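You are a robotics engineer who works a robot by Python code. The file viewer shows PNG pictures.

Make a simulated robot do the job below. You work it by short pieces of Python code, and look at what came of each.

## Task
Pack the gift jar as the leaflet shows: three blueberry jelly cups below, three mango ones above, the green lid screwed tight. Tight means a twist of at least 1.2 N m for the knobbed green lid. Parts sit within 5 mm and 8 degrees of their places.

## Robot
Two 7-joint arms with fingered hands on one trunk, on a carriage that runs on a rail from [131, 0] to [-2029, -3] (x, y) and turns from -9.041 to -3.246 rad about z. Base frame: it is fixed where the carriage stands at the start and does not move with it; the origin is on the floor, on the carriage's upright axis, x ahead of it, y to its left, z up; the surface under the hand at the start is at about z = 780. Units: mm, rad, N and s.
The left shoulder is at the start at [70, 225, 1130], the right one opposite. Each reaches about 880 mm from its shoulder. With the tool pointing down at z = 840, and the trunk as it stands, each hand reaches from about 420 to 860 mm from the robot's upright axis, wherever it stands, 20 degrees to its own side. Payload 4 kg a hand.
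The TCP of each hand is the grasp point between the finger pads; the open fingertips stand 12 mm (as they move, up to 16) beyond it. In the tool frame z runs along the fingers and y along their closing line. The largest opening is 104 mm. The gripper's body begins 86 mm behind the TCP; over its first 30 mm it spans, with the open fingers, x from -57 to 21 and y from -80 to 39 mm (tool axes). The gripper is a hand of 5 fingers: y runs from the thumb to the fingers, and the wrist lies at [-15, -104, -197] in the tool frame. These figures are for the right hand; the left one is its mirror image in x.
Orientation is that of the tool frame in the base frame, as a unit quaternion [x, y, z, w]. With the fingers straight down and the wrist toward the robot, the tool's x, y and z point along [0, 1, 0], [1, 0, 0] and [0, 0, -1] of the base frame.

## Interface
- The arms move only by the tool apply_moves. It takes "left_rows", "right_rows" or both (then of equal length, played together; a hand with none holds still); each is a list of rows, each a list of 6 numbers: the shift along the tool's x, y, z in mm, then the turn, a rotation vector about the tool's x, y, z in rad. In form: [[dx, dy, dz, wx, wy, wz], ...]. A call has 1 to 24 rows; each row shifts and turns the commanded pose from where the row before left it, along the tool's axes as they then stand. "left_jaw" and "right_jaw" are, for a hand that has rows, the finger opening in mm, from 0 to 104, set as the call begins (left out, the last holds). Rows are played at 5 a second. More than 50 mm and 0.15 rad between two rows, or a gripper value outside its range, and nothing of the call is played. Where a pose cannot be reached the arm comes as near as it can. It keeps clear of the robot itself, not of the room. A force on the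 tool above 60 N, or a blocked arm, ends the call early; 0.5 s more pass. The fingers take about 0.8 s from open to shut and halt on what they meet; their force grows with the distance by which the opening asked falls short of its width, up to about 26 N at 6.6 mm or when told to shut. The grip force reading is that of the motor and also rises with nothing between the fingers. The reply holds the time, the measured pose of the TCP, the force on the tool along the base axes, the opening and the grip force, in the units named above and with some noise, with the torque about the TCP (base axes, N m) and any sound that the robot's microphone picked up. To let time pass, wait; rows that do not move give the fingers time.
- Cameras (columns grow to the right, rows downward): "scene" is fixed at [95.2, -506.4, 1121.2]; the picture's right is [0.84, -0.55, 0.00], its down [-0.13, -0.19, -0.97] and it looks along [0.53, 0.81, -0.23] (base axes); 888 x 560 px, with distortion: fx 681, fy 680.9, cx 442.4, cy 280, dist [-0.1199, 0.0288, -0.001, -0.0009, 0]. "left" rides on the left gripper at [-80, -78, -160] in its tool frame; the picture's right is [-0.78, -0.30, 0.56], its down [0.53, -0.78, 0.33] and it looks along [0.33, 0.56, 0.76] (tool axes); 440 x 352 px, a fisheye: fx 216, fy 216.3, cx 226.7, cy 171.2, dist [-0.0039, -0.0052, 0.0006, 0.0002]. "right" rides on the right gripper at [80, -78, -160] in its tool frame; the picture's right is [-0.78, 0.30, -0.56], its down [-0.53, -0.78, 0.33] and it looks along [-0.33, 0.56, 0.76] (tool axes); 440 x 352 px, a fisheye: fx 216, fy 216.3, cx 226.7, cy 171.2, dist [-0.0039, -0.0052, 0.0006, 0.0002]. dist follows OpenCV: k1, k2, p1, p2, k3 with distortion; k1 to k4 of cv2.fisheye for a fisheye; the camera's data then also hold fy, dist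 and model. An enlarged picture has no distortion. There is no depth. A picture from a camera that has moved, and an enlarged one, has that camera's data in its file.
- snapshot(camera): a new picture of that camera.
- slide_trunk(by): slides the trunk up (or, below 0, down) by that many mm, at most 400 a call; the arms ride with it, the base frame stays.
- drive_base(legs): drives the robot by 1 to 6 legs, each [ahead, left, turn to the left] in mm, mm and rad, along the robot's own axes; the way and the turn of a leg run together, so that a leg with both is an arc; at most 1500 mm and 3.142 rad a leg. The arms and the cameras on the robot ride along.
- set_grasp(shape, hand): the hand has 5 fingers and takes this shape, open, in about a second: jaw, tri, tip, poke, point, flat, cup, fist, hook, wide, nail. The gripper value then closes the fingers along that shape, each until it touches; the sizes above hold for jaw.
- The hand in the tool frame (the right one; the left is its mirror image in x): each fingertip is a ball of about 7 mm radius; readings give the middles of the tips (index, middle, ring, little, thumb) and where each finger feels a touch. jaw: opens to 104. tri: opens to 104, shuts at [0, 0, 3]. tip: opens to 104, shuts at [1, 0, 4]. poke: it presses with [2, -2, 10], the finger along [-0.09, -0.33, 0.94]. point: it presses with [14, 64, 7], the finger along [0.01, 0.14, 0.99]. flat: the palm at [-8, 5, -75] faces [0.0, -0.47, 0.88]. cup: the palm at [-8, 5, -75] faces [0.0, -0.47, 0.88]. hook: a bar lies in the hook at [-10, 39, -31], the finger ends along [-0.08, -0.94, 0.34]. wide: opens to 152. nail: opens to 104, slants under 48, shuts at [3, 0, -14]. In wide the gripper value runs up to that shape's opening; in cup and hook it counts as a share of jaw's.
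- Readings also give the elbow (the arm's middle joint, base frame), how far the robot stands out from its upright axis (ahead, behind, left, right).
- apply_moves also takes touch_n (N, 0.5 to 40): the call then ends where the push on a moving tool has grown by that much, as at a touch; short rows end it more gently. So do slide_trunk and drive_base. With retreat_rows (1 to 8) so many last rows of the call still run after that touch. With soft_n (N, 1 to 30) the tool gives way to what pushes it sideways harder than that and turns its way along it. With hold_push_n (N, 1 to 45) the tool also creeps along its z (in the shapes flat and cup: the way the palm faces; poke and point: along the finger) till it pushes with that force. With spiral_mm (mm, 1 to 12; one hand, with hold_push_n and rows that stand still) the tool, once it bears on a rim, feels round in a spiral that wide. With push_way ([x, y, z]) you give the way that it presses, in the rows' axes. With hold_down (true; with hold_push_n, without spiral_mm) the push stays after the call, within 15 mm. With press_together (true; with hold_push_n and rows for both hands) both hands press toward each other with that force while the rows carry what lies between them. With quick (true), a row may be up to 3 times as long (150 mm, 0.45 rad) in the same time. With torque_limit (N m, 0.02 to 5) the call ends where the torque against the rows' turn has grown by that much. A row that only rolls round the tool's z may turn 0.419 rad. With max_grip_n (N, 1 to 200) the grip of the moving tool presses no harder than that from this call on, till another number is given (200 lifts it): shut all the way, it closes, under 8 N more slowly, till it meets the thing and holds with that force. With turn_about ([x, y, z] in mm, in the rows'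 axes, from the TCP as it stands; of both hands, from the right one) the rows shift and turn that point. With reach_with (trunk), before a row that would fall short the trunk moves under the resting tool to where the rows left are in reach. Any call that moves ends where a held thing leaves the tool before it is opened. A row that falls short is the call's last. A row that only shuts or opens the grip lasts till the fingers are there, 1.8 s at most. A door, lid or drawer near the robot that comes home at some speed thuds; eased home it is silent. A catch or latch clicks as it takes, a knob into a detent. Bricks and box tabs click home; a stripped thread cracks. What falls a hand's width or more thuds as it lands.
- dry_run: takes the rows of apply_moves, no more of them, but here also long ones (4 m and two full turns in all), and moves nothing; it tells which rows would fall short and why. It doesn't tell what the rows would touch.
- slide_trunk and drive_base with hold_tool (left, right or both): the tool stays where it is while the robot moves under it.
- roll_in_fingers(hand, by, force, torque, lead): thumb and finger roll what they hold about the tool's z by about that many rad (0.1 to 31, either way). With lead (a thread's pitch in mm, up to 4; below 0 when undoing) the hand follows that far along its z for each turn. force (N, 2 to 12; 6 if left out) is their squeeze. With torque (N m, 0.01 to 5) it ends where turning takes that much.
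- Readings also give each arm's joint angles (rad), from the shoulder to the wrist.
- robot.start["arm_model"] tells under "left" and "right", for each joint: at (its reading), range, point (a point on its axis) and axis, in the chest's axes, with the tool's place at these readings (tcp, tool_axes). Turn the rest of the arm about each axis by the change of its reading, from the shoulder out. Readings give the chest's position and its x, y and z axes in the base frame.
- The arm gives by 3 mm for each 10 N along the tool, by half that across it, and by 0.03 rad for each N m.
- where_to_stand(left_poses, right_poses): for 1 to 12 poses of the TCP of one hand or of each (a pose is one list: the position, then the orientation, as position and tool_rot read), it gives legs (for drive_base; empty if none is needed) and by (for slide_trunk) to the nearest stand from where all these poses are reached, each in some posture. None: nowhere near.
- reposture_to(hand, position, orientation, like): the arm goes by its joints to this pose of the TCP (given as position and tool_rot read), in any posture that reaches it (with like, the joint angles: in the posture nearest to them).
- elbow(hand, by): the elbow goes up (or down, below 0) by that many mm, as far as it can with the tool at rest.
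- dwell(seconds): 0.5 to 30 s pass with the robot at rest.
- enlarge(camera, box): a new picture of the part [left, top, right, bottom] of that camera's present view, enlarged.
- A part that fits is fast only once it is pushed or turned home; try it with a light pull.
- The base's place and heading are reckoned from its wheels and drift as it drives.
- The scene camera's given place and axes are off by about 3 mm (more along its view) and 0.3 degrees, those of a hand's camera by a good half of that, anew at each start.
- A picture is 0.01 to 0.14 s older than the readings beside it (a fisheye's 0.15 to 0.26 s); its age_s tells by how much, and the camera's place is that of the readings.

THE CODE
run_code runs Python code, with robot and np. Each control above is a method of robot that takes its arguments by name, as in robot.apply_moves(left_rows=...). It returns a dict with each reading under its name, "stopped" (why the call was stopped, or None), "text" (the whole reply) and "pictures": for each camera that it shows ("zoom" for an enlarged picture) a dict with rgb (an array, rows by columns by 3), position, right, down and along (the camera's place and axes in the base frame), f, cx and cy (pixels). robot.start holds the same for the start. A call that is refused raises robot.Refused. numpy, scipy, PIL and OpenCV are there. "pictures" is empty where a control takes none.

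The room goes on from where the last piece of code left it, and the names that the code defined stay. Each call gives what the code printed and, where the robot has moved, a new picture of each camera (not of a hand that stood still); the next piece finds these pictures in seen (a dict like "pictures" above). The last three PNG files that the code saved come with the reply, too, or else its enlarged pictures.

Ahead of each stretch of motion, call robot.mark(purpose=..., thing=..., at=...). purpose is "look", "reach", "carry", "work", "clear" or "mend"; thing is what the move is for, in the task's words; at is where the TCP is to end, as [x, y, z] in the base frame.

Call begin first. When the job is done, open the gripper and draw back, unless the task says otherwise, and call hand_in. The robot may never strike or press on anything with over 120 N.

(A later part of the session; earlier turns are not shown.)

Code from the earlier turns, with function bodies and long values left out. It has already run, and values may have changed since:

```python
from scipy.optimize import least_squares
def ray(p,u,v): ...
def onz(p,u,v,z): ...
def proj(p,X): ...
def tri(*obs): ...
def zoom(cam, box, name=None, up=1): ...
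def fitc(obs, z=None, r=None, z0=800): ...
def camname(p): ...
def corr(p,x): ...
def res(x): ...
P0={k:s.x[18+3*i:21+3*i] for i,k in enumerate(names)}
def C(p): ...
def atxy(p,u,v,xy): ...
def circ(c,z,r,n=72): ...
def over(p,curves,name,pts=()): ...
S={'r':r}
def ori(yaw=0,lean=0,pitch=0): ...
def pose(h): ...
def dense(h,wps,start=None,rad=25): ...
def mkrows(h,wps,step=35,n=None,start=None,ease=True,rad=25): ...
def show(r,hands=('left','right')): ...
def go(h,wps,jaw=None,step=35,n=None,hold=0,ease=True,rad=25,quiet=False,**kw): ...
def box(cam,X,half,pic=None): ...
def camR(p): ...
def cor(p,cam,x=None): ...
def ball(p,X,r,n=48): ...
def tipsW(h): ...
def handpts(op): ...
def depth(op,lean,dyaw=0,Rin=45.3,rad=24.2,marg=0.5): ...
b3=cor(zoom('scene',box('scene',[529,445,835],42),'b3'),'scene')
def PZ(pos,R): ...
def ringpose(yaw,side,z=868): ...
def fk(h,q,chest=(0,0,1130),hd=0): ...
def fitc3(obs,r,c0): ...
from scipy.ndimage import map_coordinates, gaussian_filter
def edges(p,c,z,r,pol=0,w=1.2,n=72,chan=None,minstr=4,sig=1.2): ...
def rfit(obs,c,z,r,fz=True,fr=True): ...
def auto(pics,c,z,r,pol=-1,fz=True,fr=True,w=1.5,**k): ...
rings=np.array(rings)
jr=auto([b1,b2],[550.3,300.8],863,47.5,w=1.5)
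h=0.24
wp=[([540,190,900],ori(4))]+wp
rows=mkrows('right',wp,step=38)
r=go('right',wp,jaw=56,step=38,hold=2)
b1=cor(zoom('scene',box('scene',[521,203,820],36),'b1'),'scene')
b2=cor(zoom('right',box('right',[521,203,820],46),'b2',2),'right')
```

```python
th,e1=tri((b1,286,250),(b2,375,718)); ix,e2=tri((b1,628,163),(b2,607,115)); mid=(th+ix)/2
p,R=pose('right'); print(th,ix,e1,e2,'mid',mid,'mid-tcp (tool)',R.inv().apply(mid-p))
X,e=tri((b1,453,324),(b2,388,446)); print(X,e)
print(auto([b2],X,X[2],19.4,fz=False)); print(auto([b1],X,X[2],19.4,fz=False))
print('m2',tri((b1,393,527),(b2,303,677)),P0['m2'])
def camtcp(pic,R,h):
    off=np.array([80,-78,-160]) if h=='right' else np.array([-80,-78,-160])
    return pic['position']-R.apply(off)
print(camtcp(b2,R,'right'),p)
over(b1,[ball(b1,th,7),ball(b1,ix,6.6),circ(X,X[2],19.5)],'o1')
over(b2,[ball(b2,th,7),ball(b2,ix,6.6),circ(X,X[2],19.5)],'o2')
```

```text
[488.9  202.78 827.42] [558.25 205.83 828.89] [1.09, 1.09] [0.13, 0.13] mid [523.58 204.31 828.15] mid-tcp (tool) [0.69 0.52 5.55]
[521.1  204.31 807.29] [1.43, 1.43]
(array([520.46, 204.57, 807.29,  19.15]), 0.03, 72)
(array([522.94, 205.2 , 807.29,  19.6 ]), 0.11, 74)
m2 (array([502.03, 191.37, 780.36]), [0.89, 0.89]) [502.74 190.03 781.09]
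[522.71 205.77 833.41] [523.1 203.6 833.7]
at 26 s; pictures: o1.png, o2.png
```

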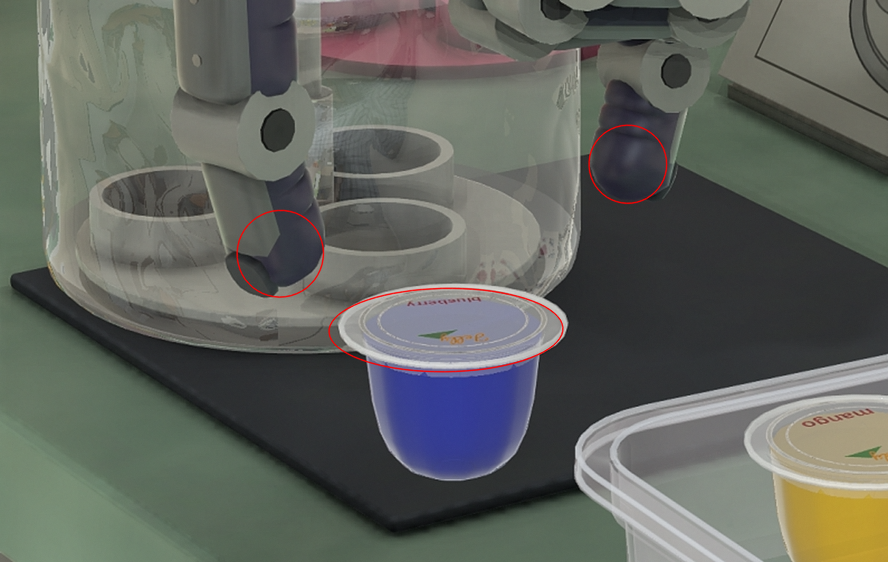

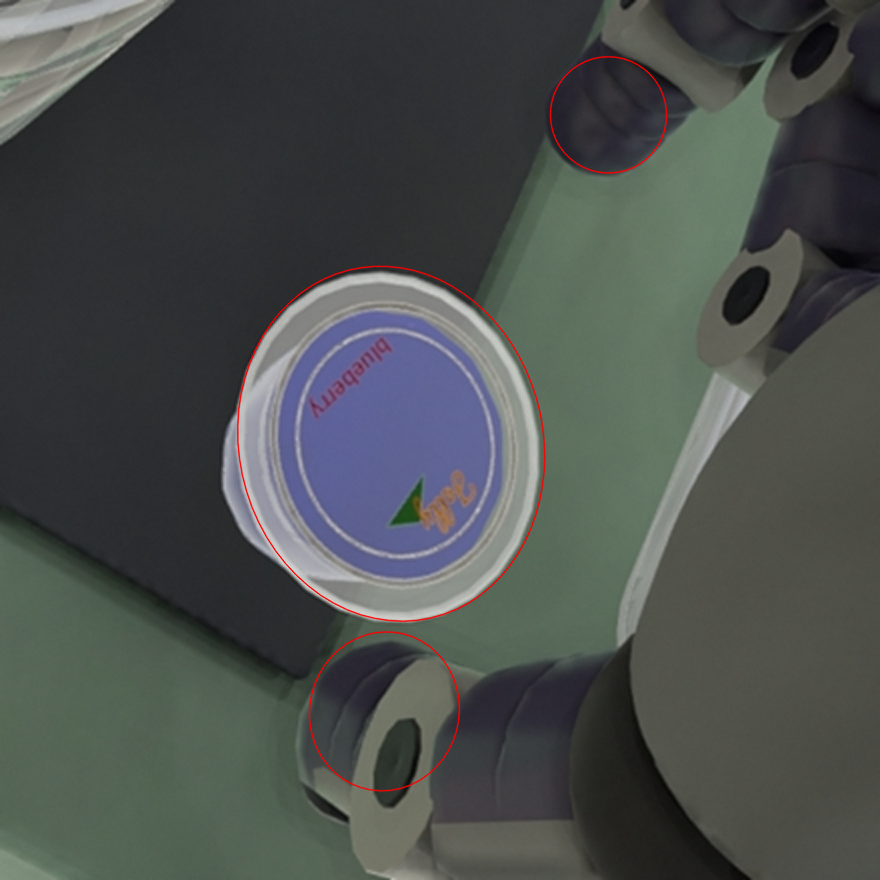

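```python
def shift(p,d):
    q=dict(p); q['position']=np.array(p['position'])+np.array(list(d)+[0]*(3-len(d))); return q
for z in(808.2,808.6,809): print(z,auto([b1],[521.5,203],z,19.4,fz=False)[0],auto([b2],[520,205],z,19.1,fz=False)[0])
cs=auto([b1],[521.5,203],808.2,19.4,fz=False)[0]; cr=auto([b2],[520,205],808.2,19.1,fz=False)[0]
B2=shift(b2,cs[:2]-cr[:2]); print(cs[:2]-cr[:2])
th,e1=tri((b1,286,250),(B2,375,718)); ix,e2=tri((b1,628,163),(B2,607,115)); mid=(th+ix)/2
print(th,ix,e1,e2,'mid',mid,'mid-tcp',mid-p,'cup-mid',cs[:3]-mid)
print('m2',tri((b1,393,527),(B2,303,677)),P0['m2'])
# profile of the cup from the scene picture
for u,v in[(369,362),(371,400),(378,430),(395,460),(420,475),(452,480),(538,358),(535,400),(527,430),(510,460)]:
    X=atxy(b1,u,v,cs[:2]); print((u,v),round(np.linalg.norm(X[:2]-cs[:2]),1),round(X[2]-781.5,1))
```

```text
808.2 [521.71 203.14 808.2   19.55] [520.07 204.95 808.2   19.06]
808.6 [521.13 202.24 808.6   19.53] [519.9  205.11 808.6   19.02]
809 [520.61 201.33 809.    19.5 ] [519.72 205.28 809.    18.98]
[ 1.64 -1.81]
[489.38 201.8  828.09] [558.32 204.83 829.74] [0.1, 0.1] [0.68, 0.68] mid [523.85 203.31 828.91] mid-tcp [ 0.75 -0.29 -4.79] cup-mid [ -2.14  -0.17 -20.71]
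m2 (array([502.49, 190.36, 781.08]), [0.11, 0.11]) [502.74 190.03 781.09]
(369, 362) 14.0 20.4
(371, 400) 13.7 13.6
(378, 430) 12.6 8.2
(395, 460) 9.8 2.8
(420, 475) 5.6 0.0
(452, 480) 0.2 -0.9
(538, 358) 14.3 20.7
(535, 400) 13.7 13.3
(527, 430) 12.4 7.9
(510, 460) 9.5 2.6
at 26 s; pictures: none, as the robot has not moved
```

```python
p,R=pose('right')
r=go('right',[(p+[-2.0,-0.2,-19.8],R)],n=4,hold=2,jaw=50,max_grip_n=4)
b1=cor(zoom('scene',box('scene',[521,203,812],30),'b1'),'scene')
b2=cor(zoom('right',box('right',[521,203,810],44),'b2',2),'right')
```

```text
t 26.9 stopped None
right [520.1, 202.8, 816.0] [0.686, 0.728, -0.001, 0.001] F [0.1, -0.1, -0.9] M [-0.01, 0.0, -0.01] gap 49.3 grip 0.1
   tips [0.4, 32.4, 3.7] [-0.1, -32.8, 3.2] q [1.442, -0.031, -1.822, 1.817, -2.321, 1.689, -1.051] elbow [565.3, -93.4, 1079.7]
   left_mean force [-0.22, 0.29, -0.2]
   right_mean force [-0.11, 0.12, 0.03]
   right joints allow a turn about the tool's z of [4.538, -1.571]
at 27 s; pictures: scene, right, b1.png, b2.png
```

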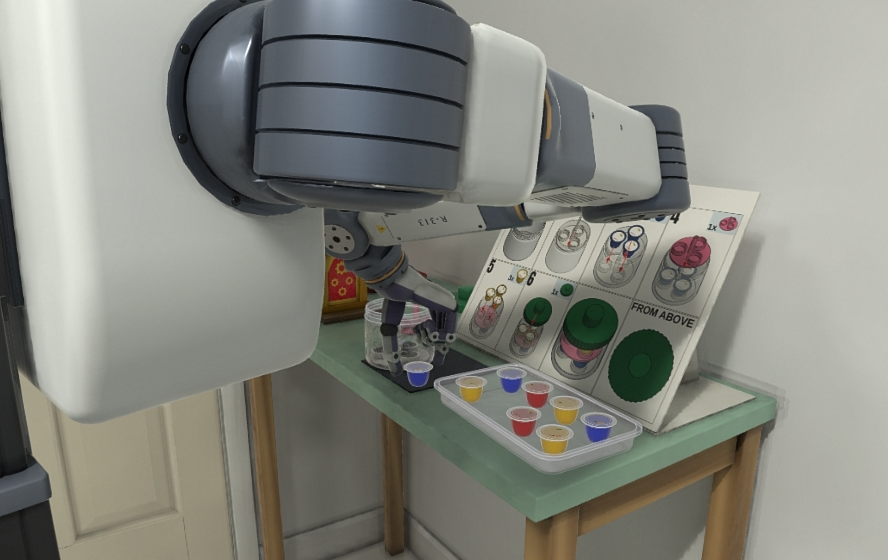

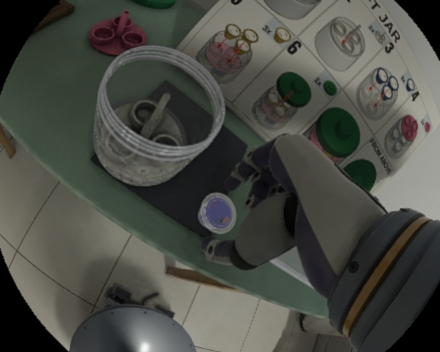

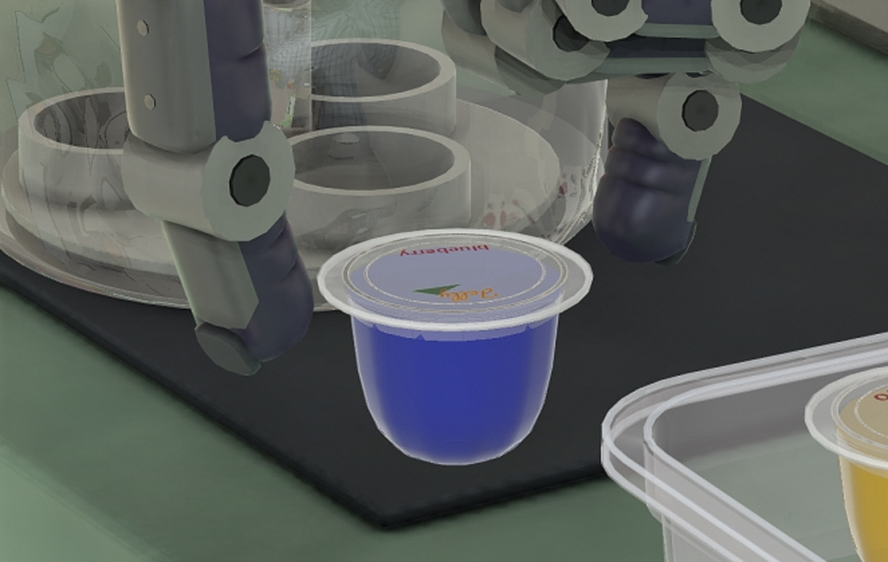

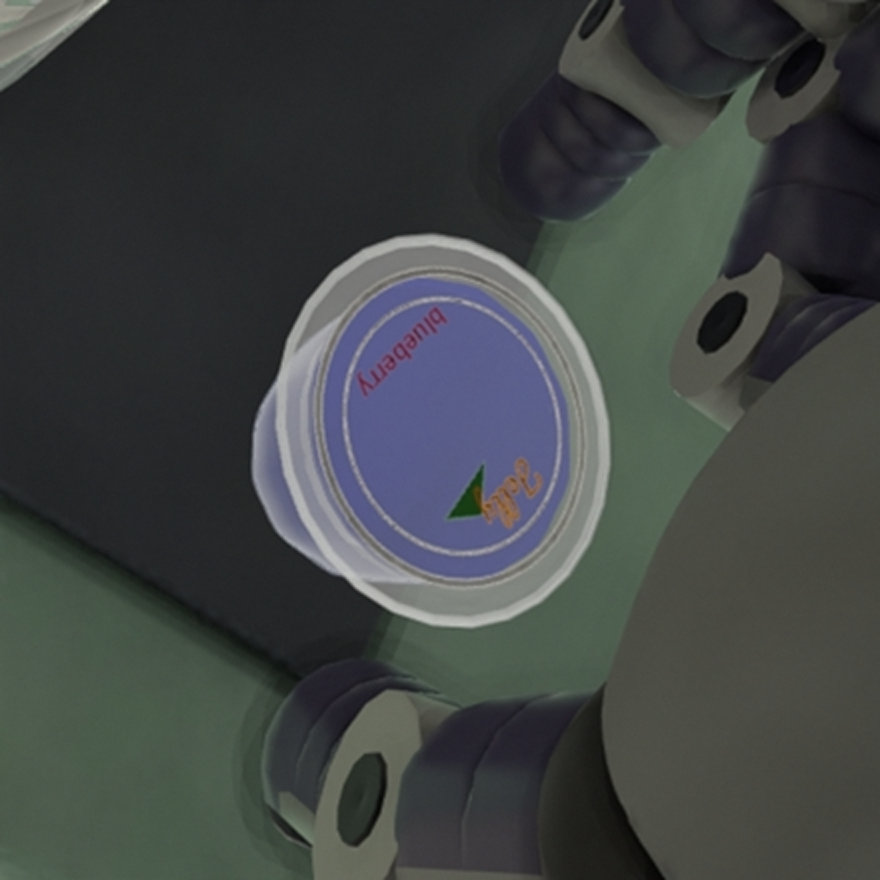

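```python
cs=auto([b1],[521.5,203],808.2,19.4,fz=False)[0]; cr=auto([b2],[520,205],808.2,19.1,fz=False,w=2.5)[0]
B2=shift(b2,cs[:2]-cr[:2]); print(cs,cr)
th,e1=tri((b1,263,320),(B2,347,740)); ix,e2=tri((b1,640,218),(B2,561,160)); mid=(th+ix)/2
p,R=pose('right');print(th,ix,e1,e2,'mid',mid,'mid-tcp',mid-p,'cup-mid',cs[:3]-mid)
```

```text
[521.69 203.06 808.2   19.58] [522.01 202.99 808.2   19.17]
[490.03 200.99 809.32] [553.14 204.18 810.45] [0.02, 0.02] [0.04, 0.04] mid [521.58 202.58 809.89] mid-tcp [ 1.48 -0.22 -6.11] cup-mid [ 0.11  0.47 -1.69]
at 27 s; pictures: none, as the robot has not moved
```

```python
r=robot.apply_moves(right_rows=[[0.3,0,1.0,0,0,0]]+[[0]*6]*4,right_jaw=0,max_grip_n=4); S['r']=r; show(r,('right',))
b1=cor(zoom('scene',box('scene',[521,203,812],30),'b1'),'scene')
b2=cor(zoom('right',box('right',[521,203,810],44),'b2',2),'right')
```

```text
t 28.4 stopped None
right [519.9, 204.8, 814.1] [0.686, 0.728, -0.001, 0.001] F [-1.5, 1.0, 1.0] M [0.01, 0.02, 0.01] gap 33.6 grip 4.0
   tips [-0.2, 21.1, 4.1] [0.0, -24.9, 3.4] q [1.414, -0.026, -1.801, 1.815, -2.346, 1.709, -1.072] elbow [562.2, -95.8, 1074.7]
   left_mean force [-0.22, -0.03, 0.09]
   right_mean force [0.09, -0.1, 0.6]
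   right_touch [[-0.3, 16.9, 3.5], None, None, None, [-1.2, -20.5, 6.2]]
   right joints allow a turn about the tool's z of [4.538, -1.571]
at 28 s; pictures: scene, right, b1.png, b2.png
```

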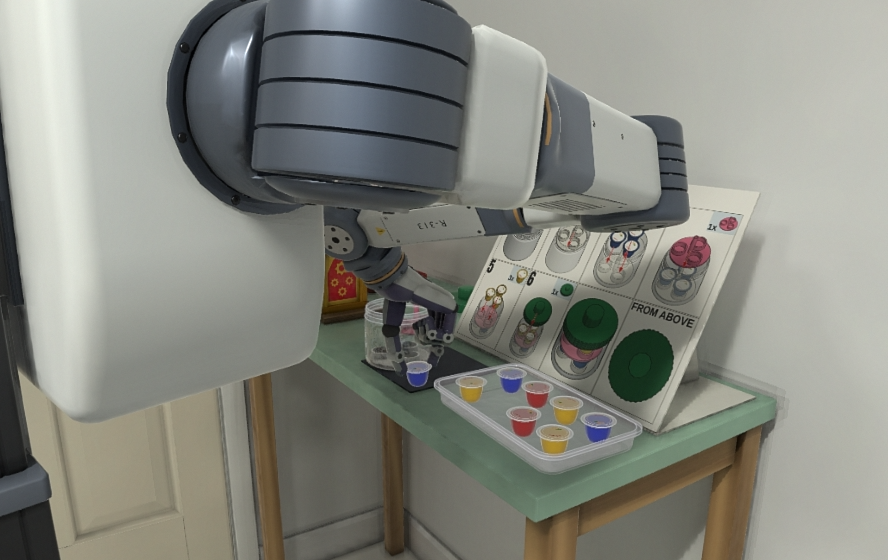

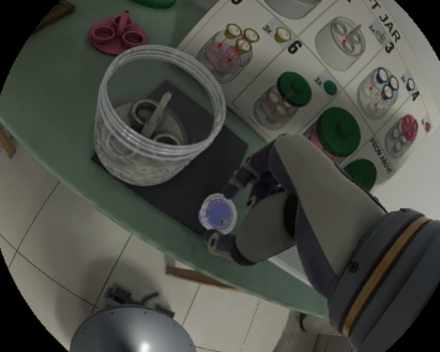

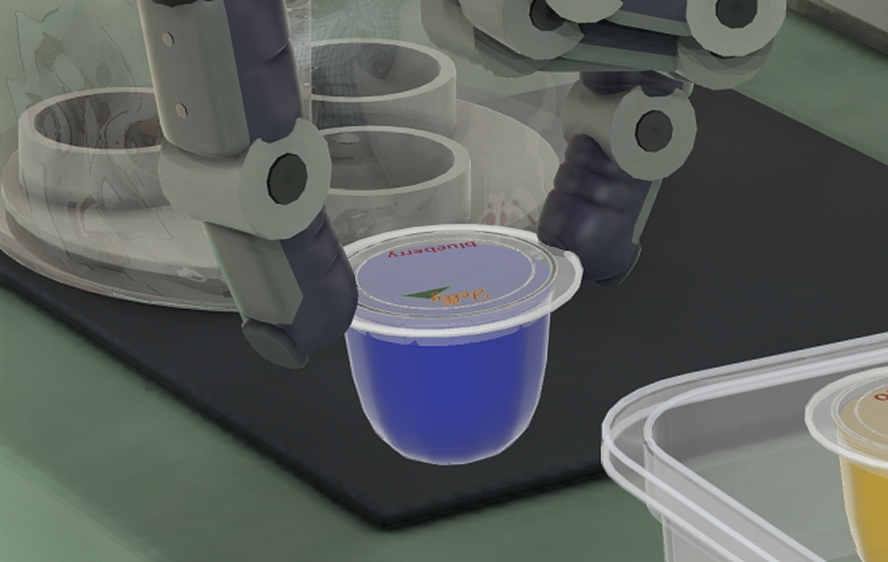

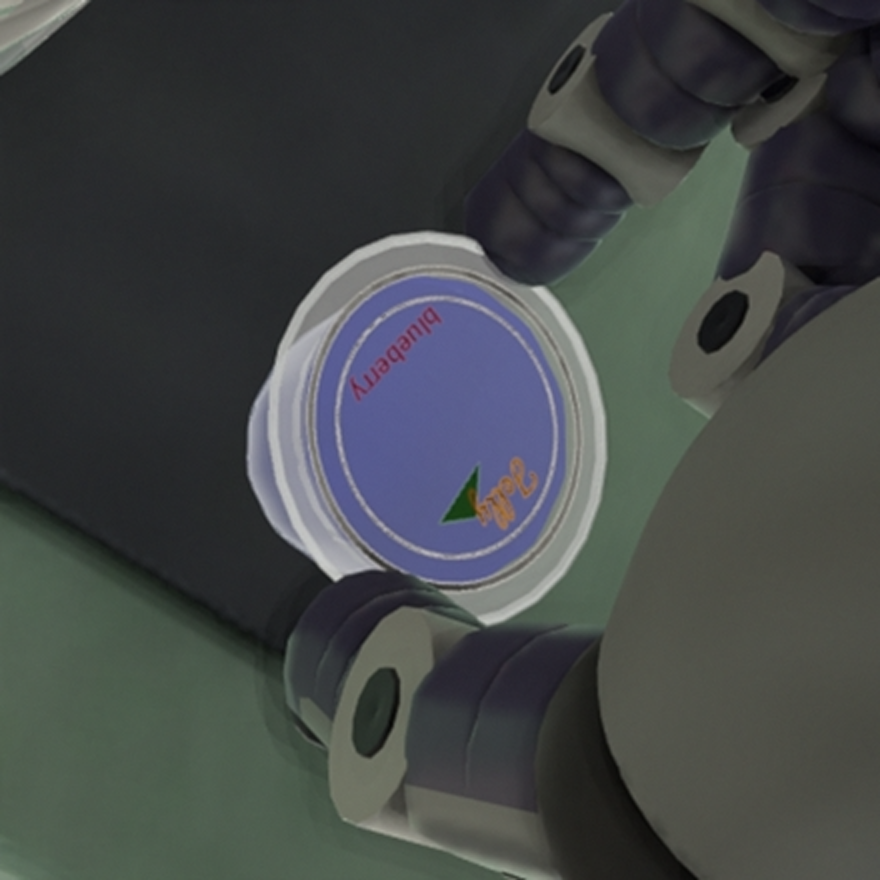

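```python
p,R=pose('right')
wp=[([p[0]+2,p[1]+2,885],R),([535,240,918],R),([550,277.3,912],R),([550,277.3,880],R)]
rows=mkrows('right',wp,step=22,rad=16)
print(len(rows),robot.dry_run(right_rows=rows)['text'])
robot.mark(purpose='carry',thing='blueberry jelly cup',at=[550,277.3,868])
r=go('right',wp,step=22,rad=16,hold=3)
def look(X,h='right',hs=52,hh=62,hl=None):
    global b1,b2,b3
    b1=cor(zoom('scene',box('scene',X,hs),'b1'),'scene')
    b2=cor(zoom(h,box(h,X,hh),'b2',2),h)
    if hl:
        o='left' if h=='right' else 'right'
        b3=cor(zoom(o,box(o,X,hl),'b3',2),o)
look([550,290,835],hs=48,hh=68,hl=48)
```

```text
10 every row is in reach
right fingertips at the last pose, as now bent (base frame): [[572.0, 277.0, 876.0], [547.0, 268.0, 932.0], [545.0, 251.0, 940.0], [545.0, 240.0, 946.0], [525.0, 275.0, 877.0]]
t 29.4 stopped stopped in row 3 (right hand): the held thing left the tool; the commanded pose is now the measured one
right [520.7, 204.3, 827.9] [0.686, 0.728, -0.002, 0.0] F [0.6, -0.1, 0.3] M [-0.02, 0.02, 0.0] gap 16.9 grip 0.0
   tips [0.8, 15.4, 4.2] [0.1, -16.1, 2.9] q [1.442, -0.026, -1.782, 1.826, -2.316, 1.721, -1.075] elbow [567.1, -90.5, 1083.7]
   right joints allow a turn about the tool's z of [4.538, -1.571]
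   stopped in row 3 (right hand) the held thing left the tool; the commanded pose is now the measured one
at 30 s; pictures: scene, right, b1.png, b2.png, b3.png
```

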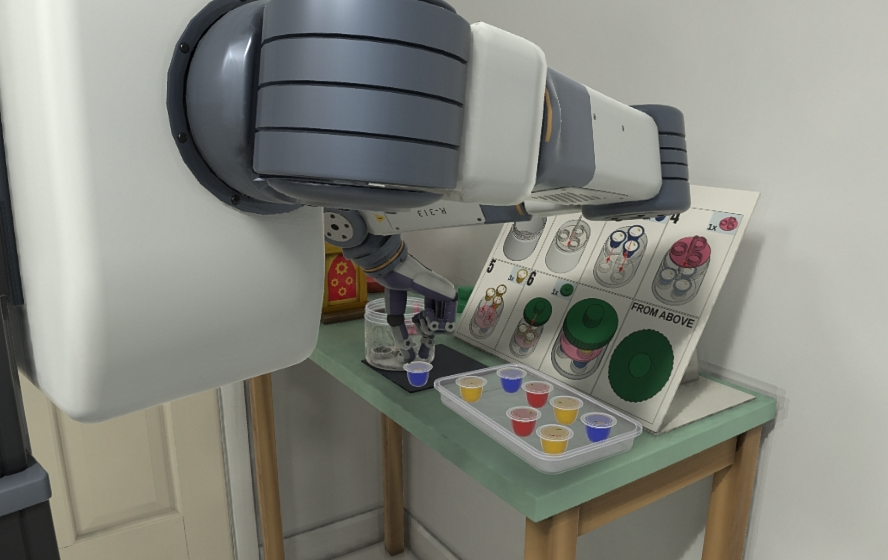

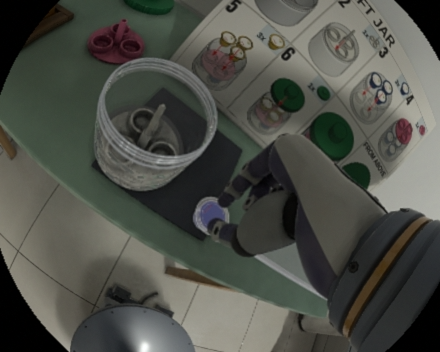

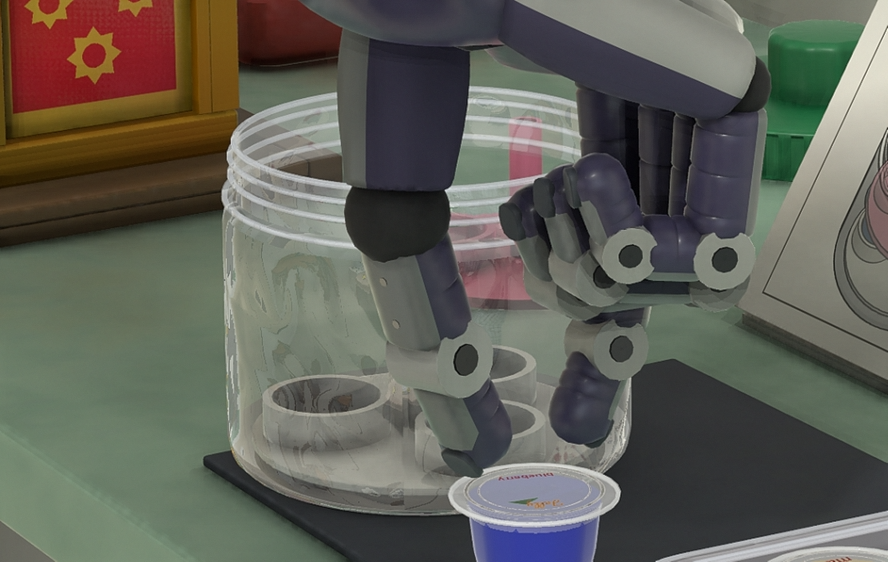

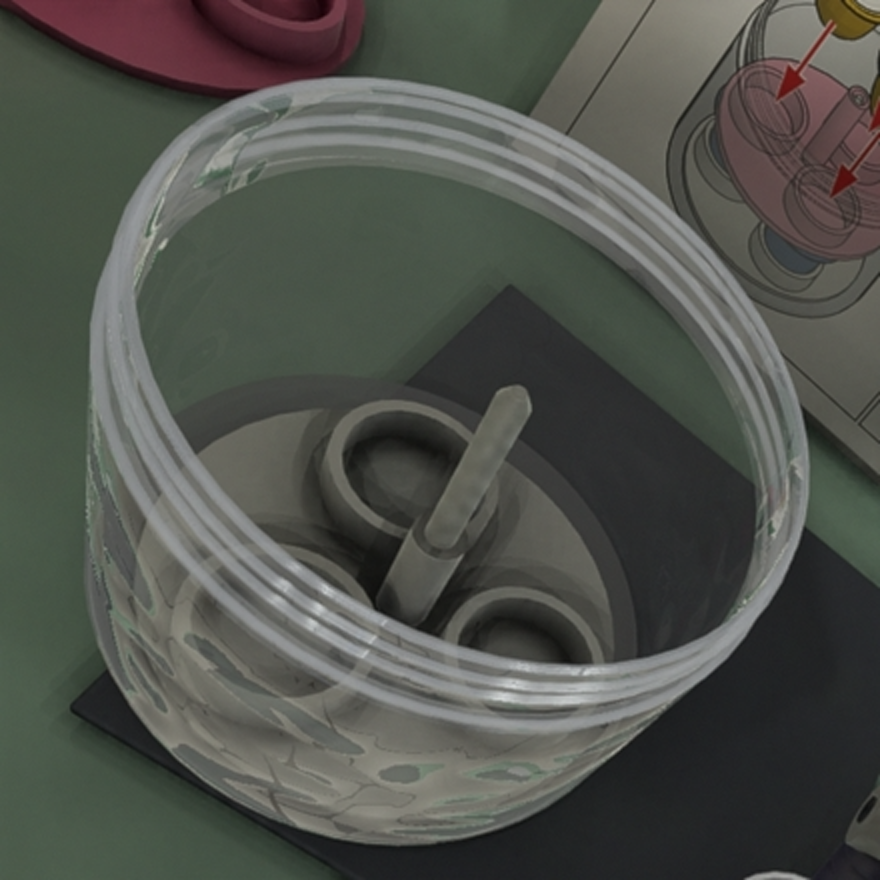

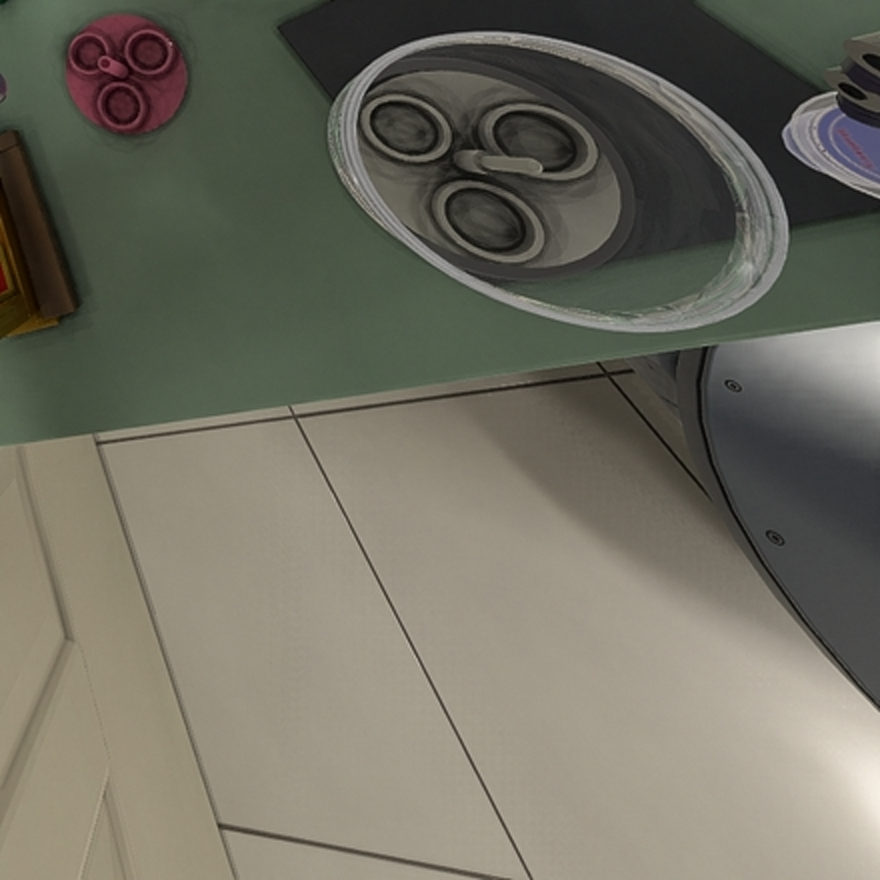

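```python
b1=cor(zoom('scene',box('scene',[521,203,812],30)),'scene')
cs=auto([b1],[521.5,203],808.2,19.4,fz=False,w=2.5); print(cs)
cs=cs[0]
p,R=pose('right')
tgt=np.array([cs[0]-0.6,cs[1]+0.6,810.2])
robot.mark(purpose='mend',thing='blueberry jelly cup',at=list(map(float,tgt)))
rows=[[0.]*6]+mkrows('right',[(tgt,R)],n=4)+[[0.]*6]*2
r=robot.apply_moves(right_rows=rows,right_jaw=52); S['r']=r; show(r,('right',))
look([521,203,810],hs=30,hh=44)
```

```text
(array([521.57, 203.23, 808.2 ,  19.48]), 0.13, 72)
t 32.0 stopped None
right [520.7, 205.9, 811.7] [0.686, 0.728, -0.001, 0.001] F [0.4, 0.1, -0.6] M [-0.05, 0.01, 0.02] gap 49.8 grip 0.2
   tips [-0.4, 33.1, 4.0] [0.1, -34.5, 4.0] q [1.417, -0.031, -1.815, 1.808, -2.344, 1.696, -1.063] elbow [563.9, -96.7, 1073.5]
   left_mean force [-0.13, 0.25, 0.07]
   right_mean force [0.01, 0.28, 0.03]
   right joints allow a turn about the tool's z of [4.538, -1.571]
at 32 s; pictures: scene, right, b1.png, b2.png
```

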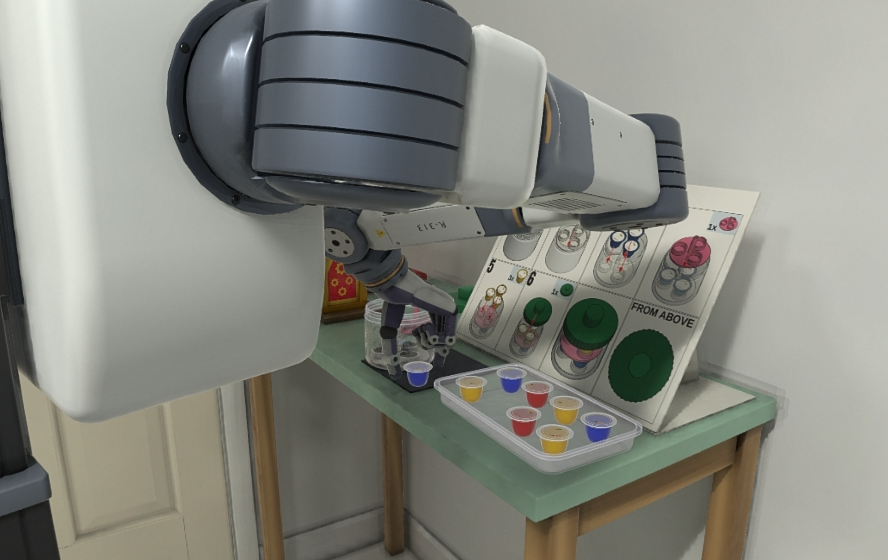

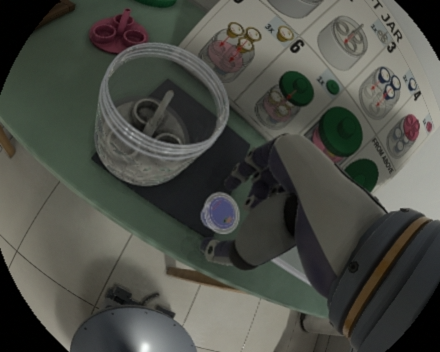

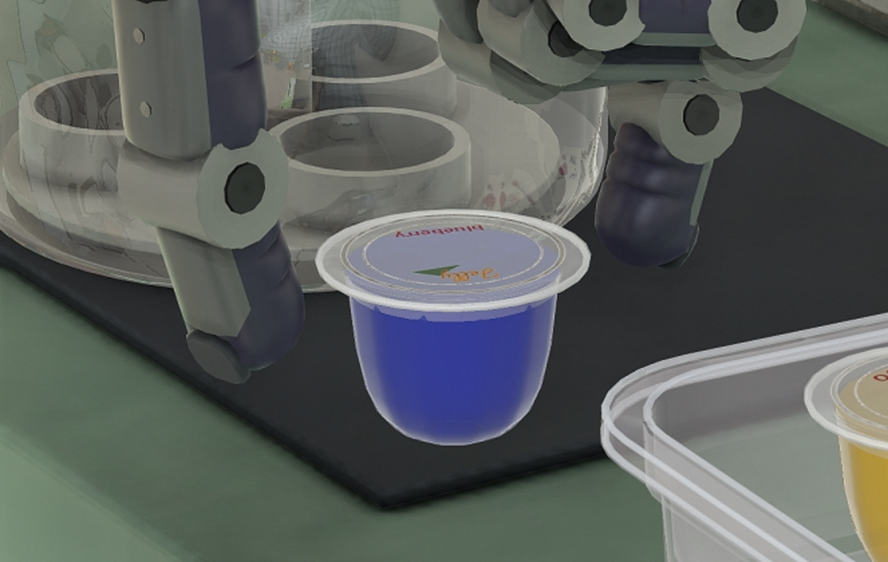

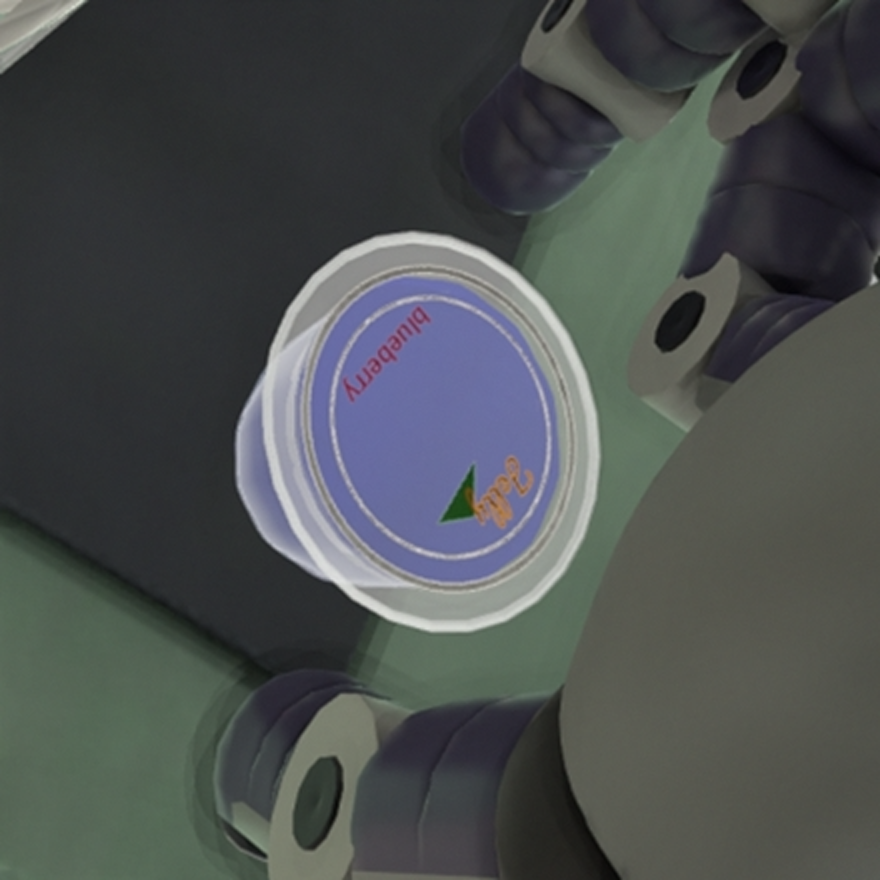

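```python
cs=auto([b1],[521.5,203],808.2,19.4,fz=False)[0]; cr=auto([b2],onz(b2,433,432,808.2),808.2,19.1,fz=False,w=2)[0]
B2=shift(b2,cs[:2]-cr[:2]); print(cs,cr)
th,e1=tri((b1,256,328),(B2,301,750)); ix,e2=tri((b1,642,222),(B2,523,153)); mid=(th+ix)/2
p,R=pose('right');print(th,ix,e1,e2,'mid',mid,'mid-tcp',mid-p,'cup-mid',cs[:3]-mid)
def fkread(h):
    r=S['r']; ch=np.array(r['chest position']); A=np.array(r['chest axes']).T
    p,R,_=fk(h,r[h+'_joint angles'],(0,0,0),0); return A@p+ch
print(fkread('right'),p,camtcp(b2,R,'right'))
```

```text
[521.61 203.4  808.2   19.55] [521.35 204.58 808.2   19.17]
[489.52 202.31 805.07] [554.37 205.52 806.34] [0.08, 0.08] [0.01, 0.01] mid [521.95 203.91 805.71] mid-tcp [ 1.25 -1.99 -5.99] cup-mid [-0.34 -0.51  2.49]
[520.26 204.14 810.62] [520.7 205.9 811.7] [521.92 206.5  810.61]
at 32 s; pictures: none, as the robot has not moved
```

```python
r=robot.apply_moves(right_rows=[[-0.4,0,0.8,0,0,0]]+[[0]*6]*4,right_jaw=0,max_grip_n=4); S['r']=r; show(r,('right',))
look([521,203,810],hs=30,hh=44)
```

```text
t 34.0 stopped None
right [520.6, 202.7, 810.7] [0.686, 0.728, -0.001, 0.001] F [-0.3, 0.1, -0.3] M [-0.01, 0.02, -0.01] gap 32.8 grip 4.3
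   tips [1.0, 21.5, 2.9] [0.0, -22.0, 3.4] q [1.417, -0.028, -1.817, 1.812, -2.346, 1.695, -1.061] elbow [561.9, -96.1, 1075.0]
   left_mean force [0.29, 0.23, -0.18]
   right_mean force [-0.12, 0.15, -0.12]
   right_touch [[1.8, 16.9, 0.8], None, None, None, [0.5, -17.5, 0.7]]
   right joints allow a turn about the tool's z of [4.538, -1.571]
at 34 s; pictures: scene, right, b1.png, b2.png
```

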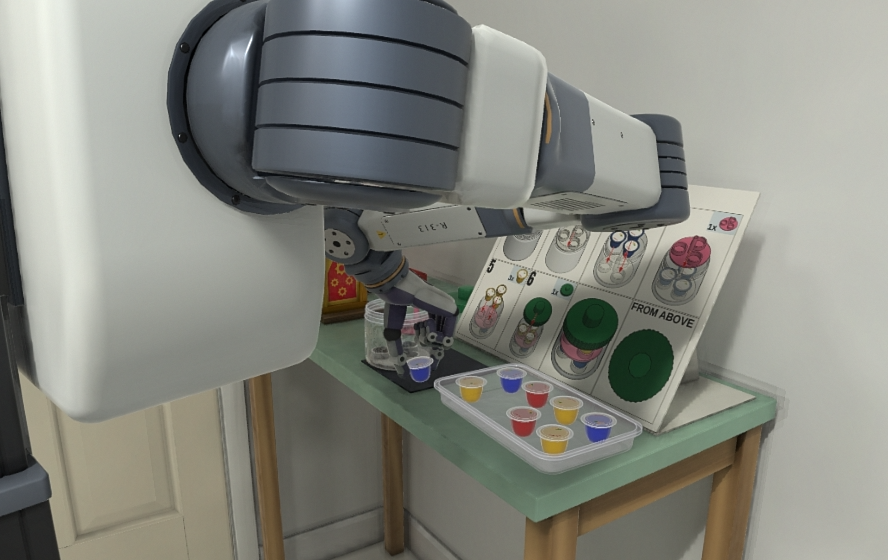

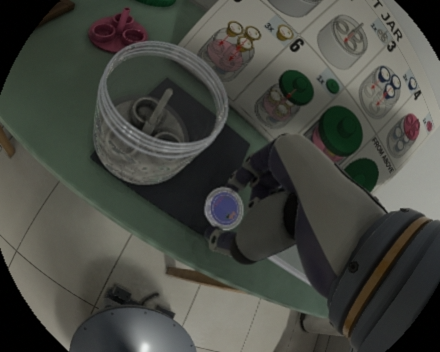

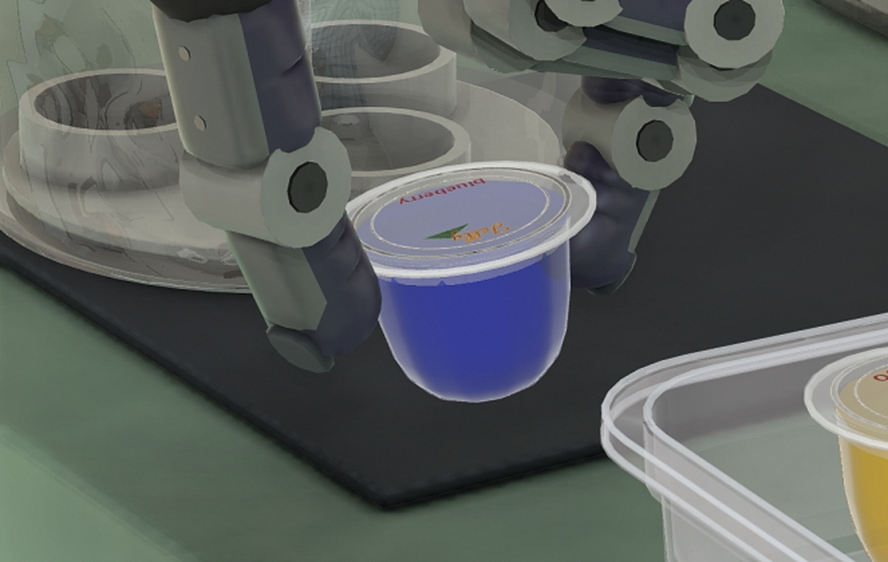

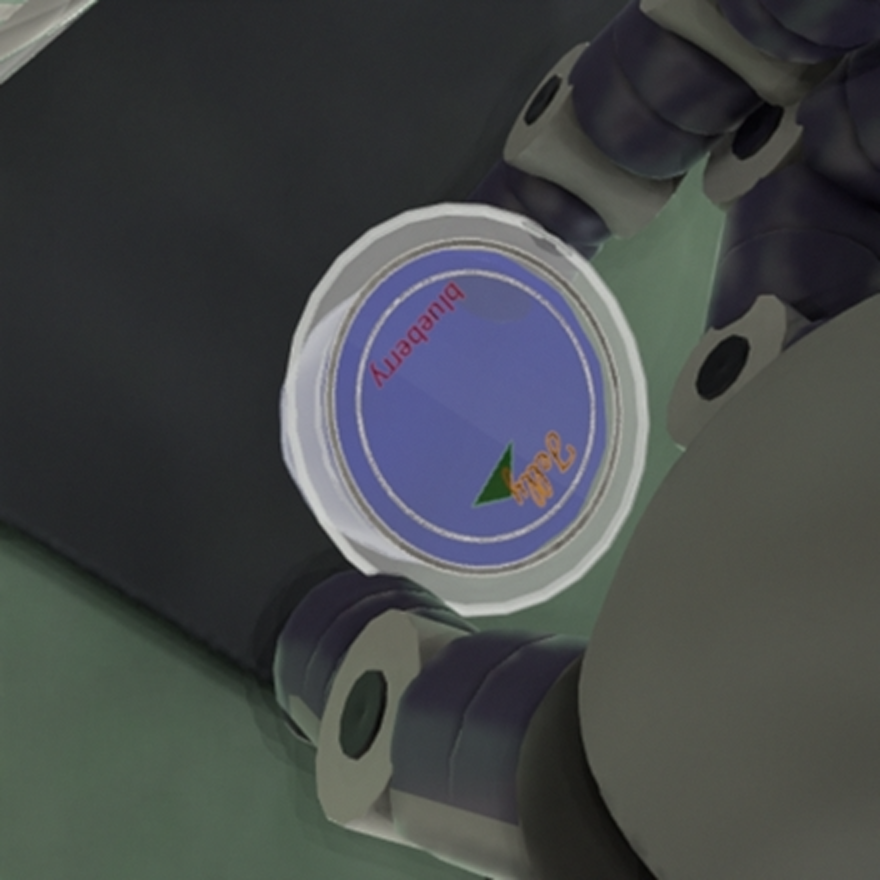

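```python
robot.mark(purpose='mend',thing='blueberry jelly cup',at=[521.5,203,812.8])
r=robot.apply_moves(right_rows=[[0,-1,2.6,0,0,0],[0,0,2.6,0,0,0],[0]*6]); S['r']=r; show(r,('right',))
r=robot.apply_moves(right_rows=[[0]*6,[0]*6,[0,1,-3.6,0,0,0],[0,1,-3.6,0,0,0],[0]*6,[0]*6],right_jaw=49); S['r']=r; show(r,('right',))
look([521,203,810],hs=30,hh=44)
```

```text
t 35.1 stopped None
right [520.1, 203.2, 803.9] [0.686, 0.728, -0.001, 0.001] F [-0.2, 0.1, 0.0] M [0.01, -0.02, 0.0] gap 30.0 grip 3.8
   tips [1.4, 17.1, 3.0] [-0.6, -20.4, 1.7] q [1.408, -0.031, -1.827, 1.805, -2.354, 1.689, -1.056] elbow [562.3, -93.4, 1071.4]
   right_touch [[1.1, 15.4, -2.3], None, None, None, [1.2, -16.2, -5.5]]
   right joints allow a turn about the tool's z of [4.538, -1.571]
t 37.4 stopped None
right [520.4, 203.7, 812.2] [0.686, 0.728, -0.001, 0.001] F [0.0, -0.2, 0.3] M [0.03, 0.0, 0.02] gap 49.1 grip 0.0
   tips [0.4, 30.2, 2.8] [-0.5, -32.9, 2.4] q [1.422, -0.028, -1.815, 1.812, -2.34, 1.695, -1.063] elbow [565.1, -96.5, 1075.3]
   left_mean force [0.37, -0.12, 0.25]
   right_mean force [0.24, 0.03, -0.12]
   right joints allow a turn about the tool's z of [4.538, -1.571]
at 37 s; pictures: scene, right, b1.png, b2.png
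```

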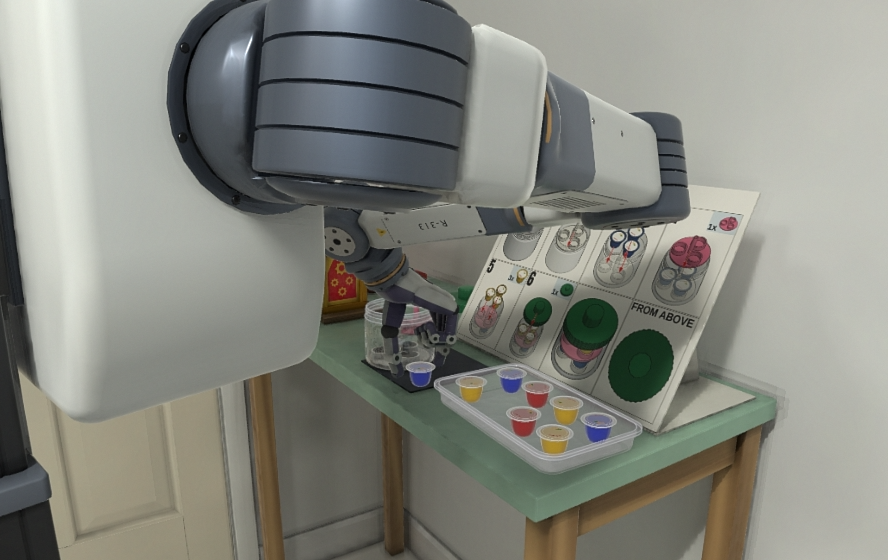

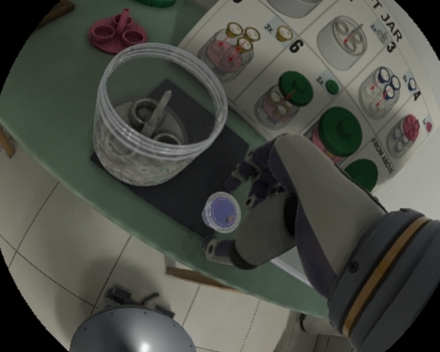

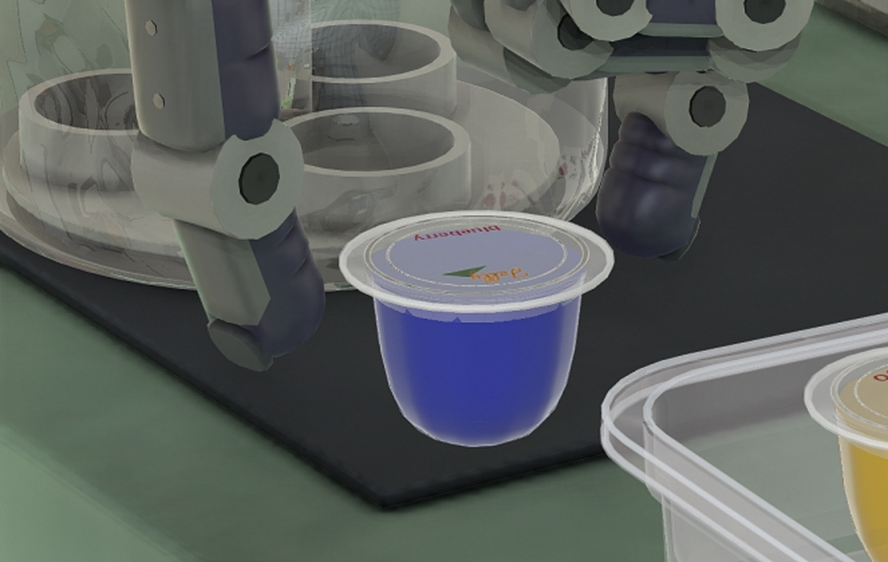

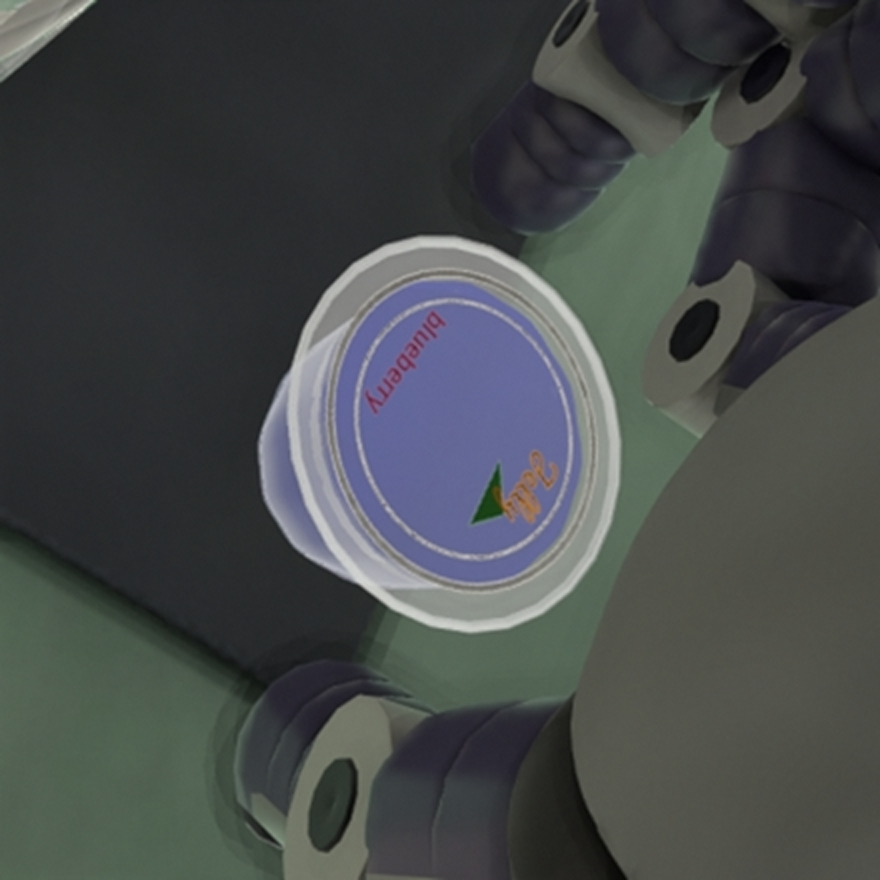

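```python
def cupmeas(us,vs,ur,vr,ths,thr,ixs,ixr,z=808.2,h='right'):
    cs=auto([b1],onz(b1,us,vs,z),z,19.4,fz=False,w=2)[0]; cr=auto([b2],onz(b2,ur,vr,z),z,19.1,fz=False,w=2)[0]
    B2=shift(b2,cs[:2]-cr[:2]); print(cs,cr)
    th,e1=tri((b1,*ths),(B2,*thr)); ix,e2=tri((b1,*ixs),(B2,*ixr)); mid=(th+ix)/2
    p,R=pose(h);print(th,ix,e1,e2,'mid-tcp',R.inv().apply(mid-p),'cup-mid (tool)',R.inv().apply(cs[:3]-mid))
    return cs,mid
cs,mid=cupmeas(476,261,455,434,(276,316),(320,741),(643,213),(533,174))
```

```text
[524.13 201.27 808.2   19.52] [523.44 201.67 808.2   19.38]
[491.87 201.53 806.4 ] [553.74 204.53 808.  ] [0.43, 0.43] [0.18, 0.18] mid-tcp [-0.8   2.36  5.  ] cup-mid (tool) [-1.83  1.22 -1.  ]
at 37 s; pictures: none, as the robot has not moved
```

```python
r=robot.apply_moves(right_rows=[[-1.7,2.0,0.5,0,0,0],[0]*6]); S['r']=r; show(r,('right',))
r=robot.apply_moves(right_rows=[[0]*6]*3,right_jaw=0,max_grip_n=1.5); S['r']=r; show(r,('right',))
look([521,203,810],hs=30,hh=44)
```

```text
t 37.8 stopped None
right [522.4, 203.0, 811.2] [0.686, 0.728, -0.002, 0.0] F [-0.1, 1.0, -1.0] M [0.0, 0.01, 0.02] gap 49.1 grip 0.2
   tips [0.4, 30.2, 2.8] [-0.5, -32.9, 2.4] q [1.422, -0.021, -1.817, 1.812, -2.342, 1.689, -1.066] elbow [563.4, -97.7, 1075.9]
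   right joints allow a turn about the tool's z of [4.538, -1.571]
t 39.5 stopped None
right [522.4, 203.0, 811.4] [0.686, 0.728, -0.001, 0.001] F [0.2, 1.0, 0.8] M [-0.01, 0.02, 0.01] gap 32.6 grip 2.2
   tips [-0.1, 24.9, 3.6] [0.2, -24.1, 2.4] q [1.422, -0.021, -1.817, 1.812, -2.342, 1.689, -1.066] elbow [563.2, -95.3, 1076.6]
   left_mean force [0.21, -0.11, -0.08]
   right_mean force [0.0, -0.11, 0.26]
   right_touch [[0.2, 19.0, 3.8], None, None, None, [0.7, -18.1, 3.5]]
   right joints allow a turn about the tool's z of [4.538, -1.571]
at 40 s; pictures: scene, right, b1.png, b2.png
```

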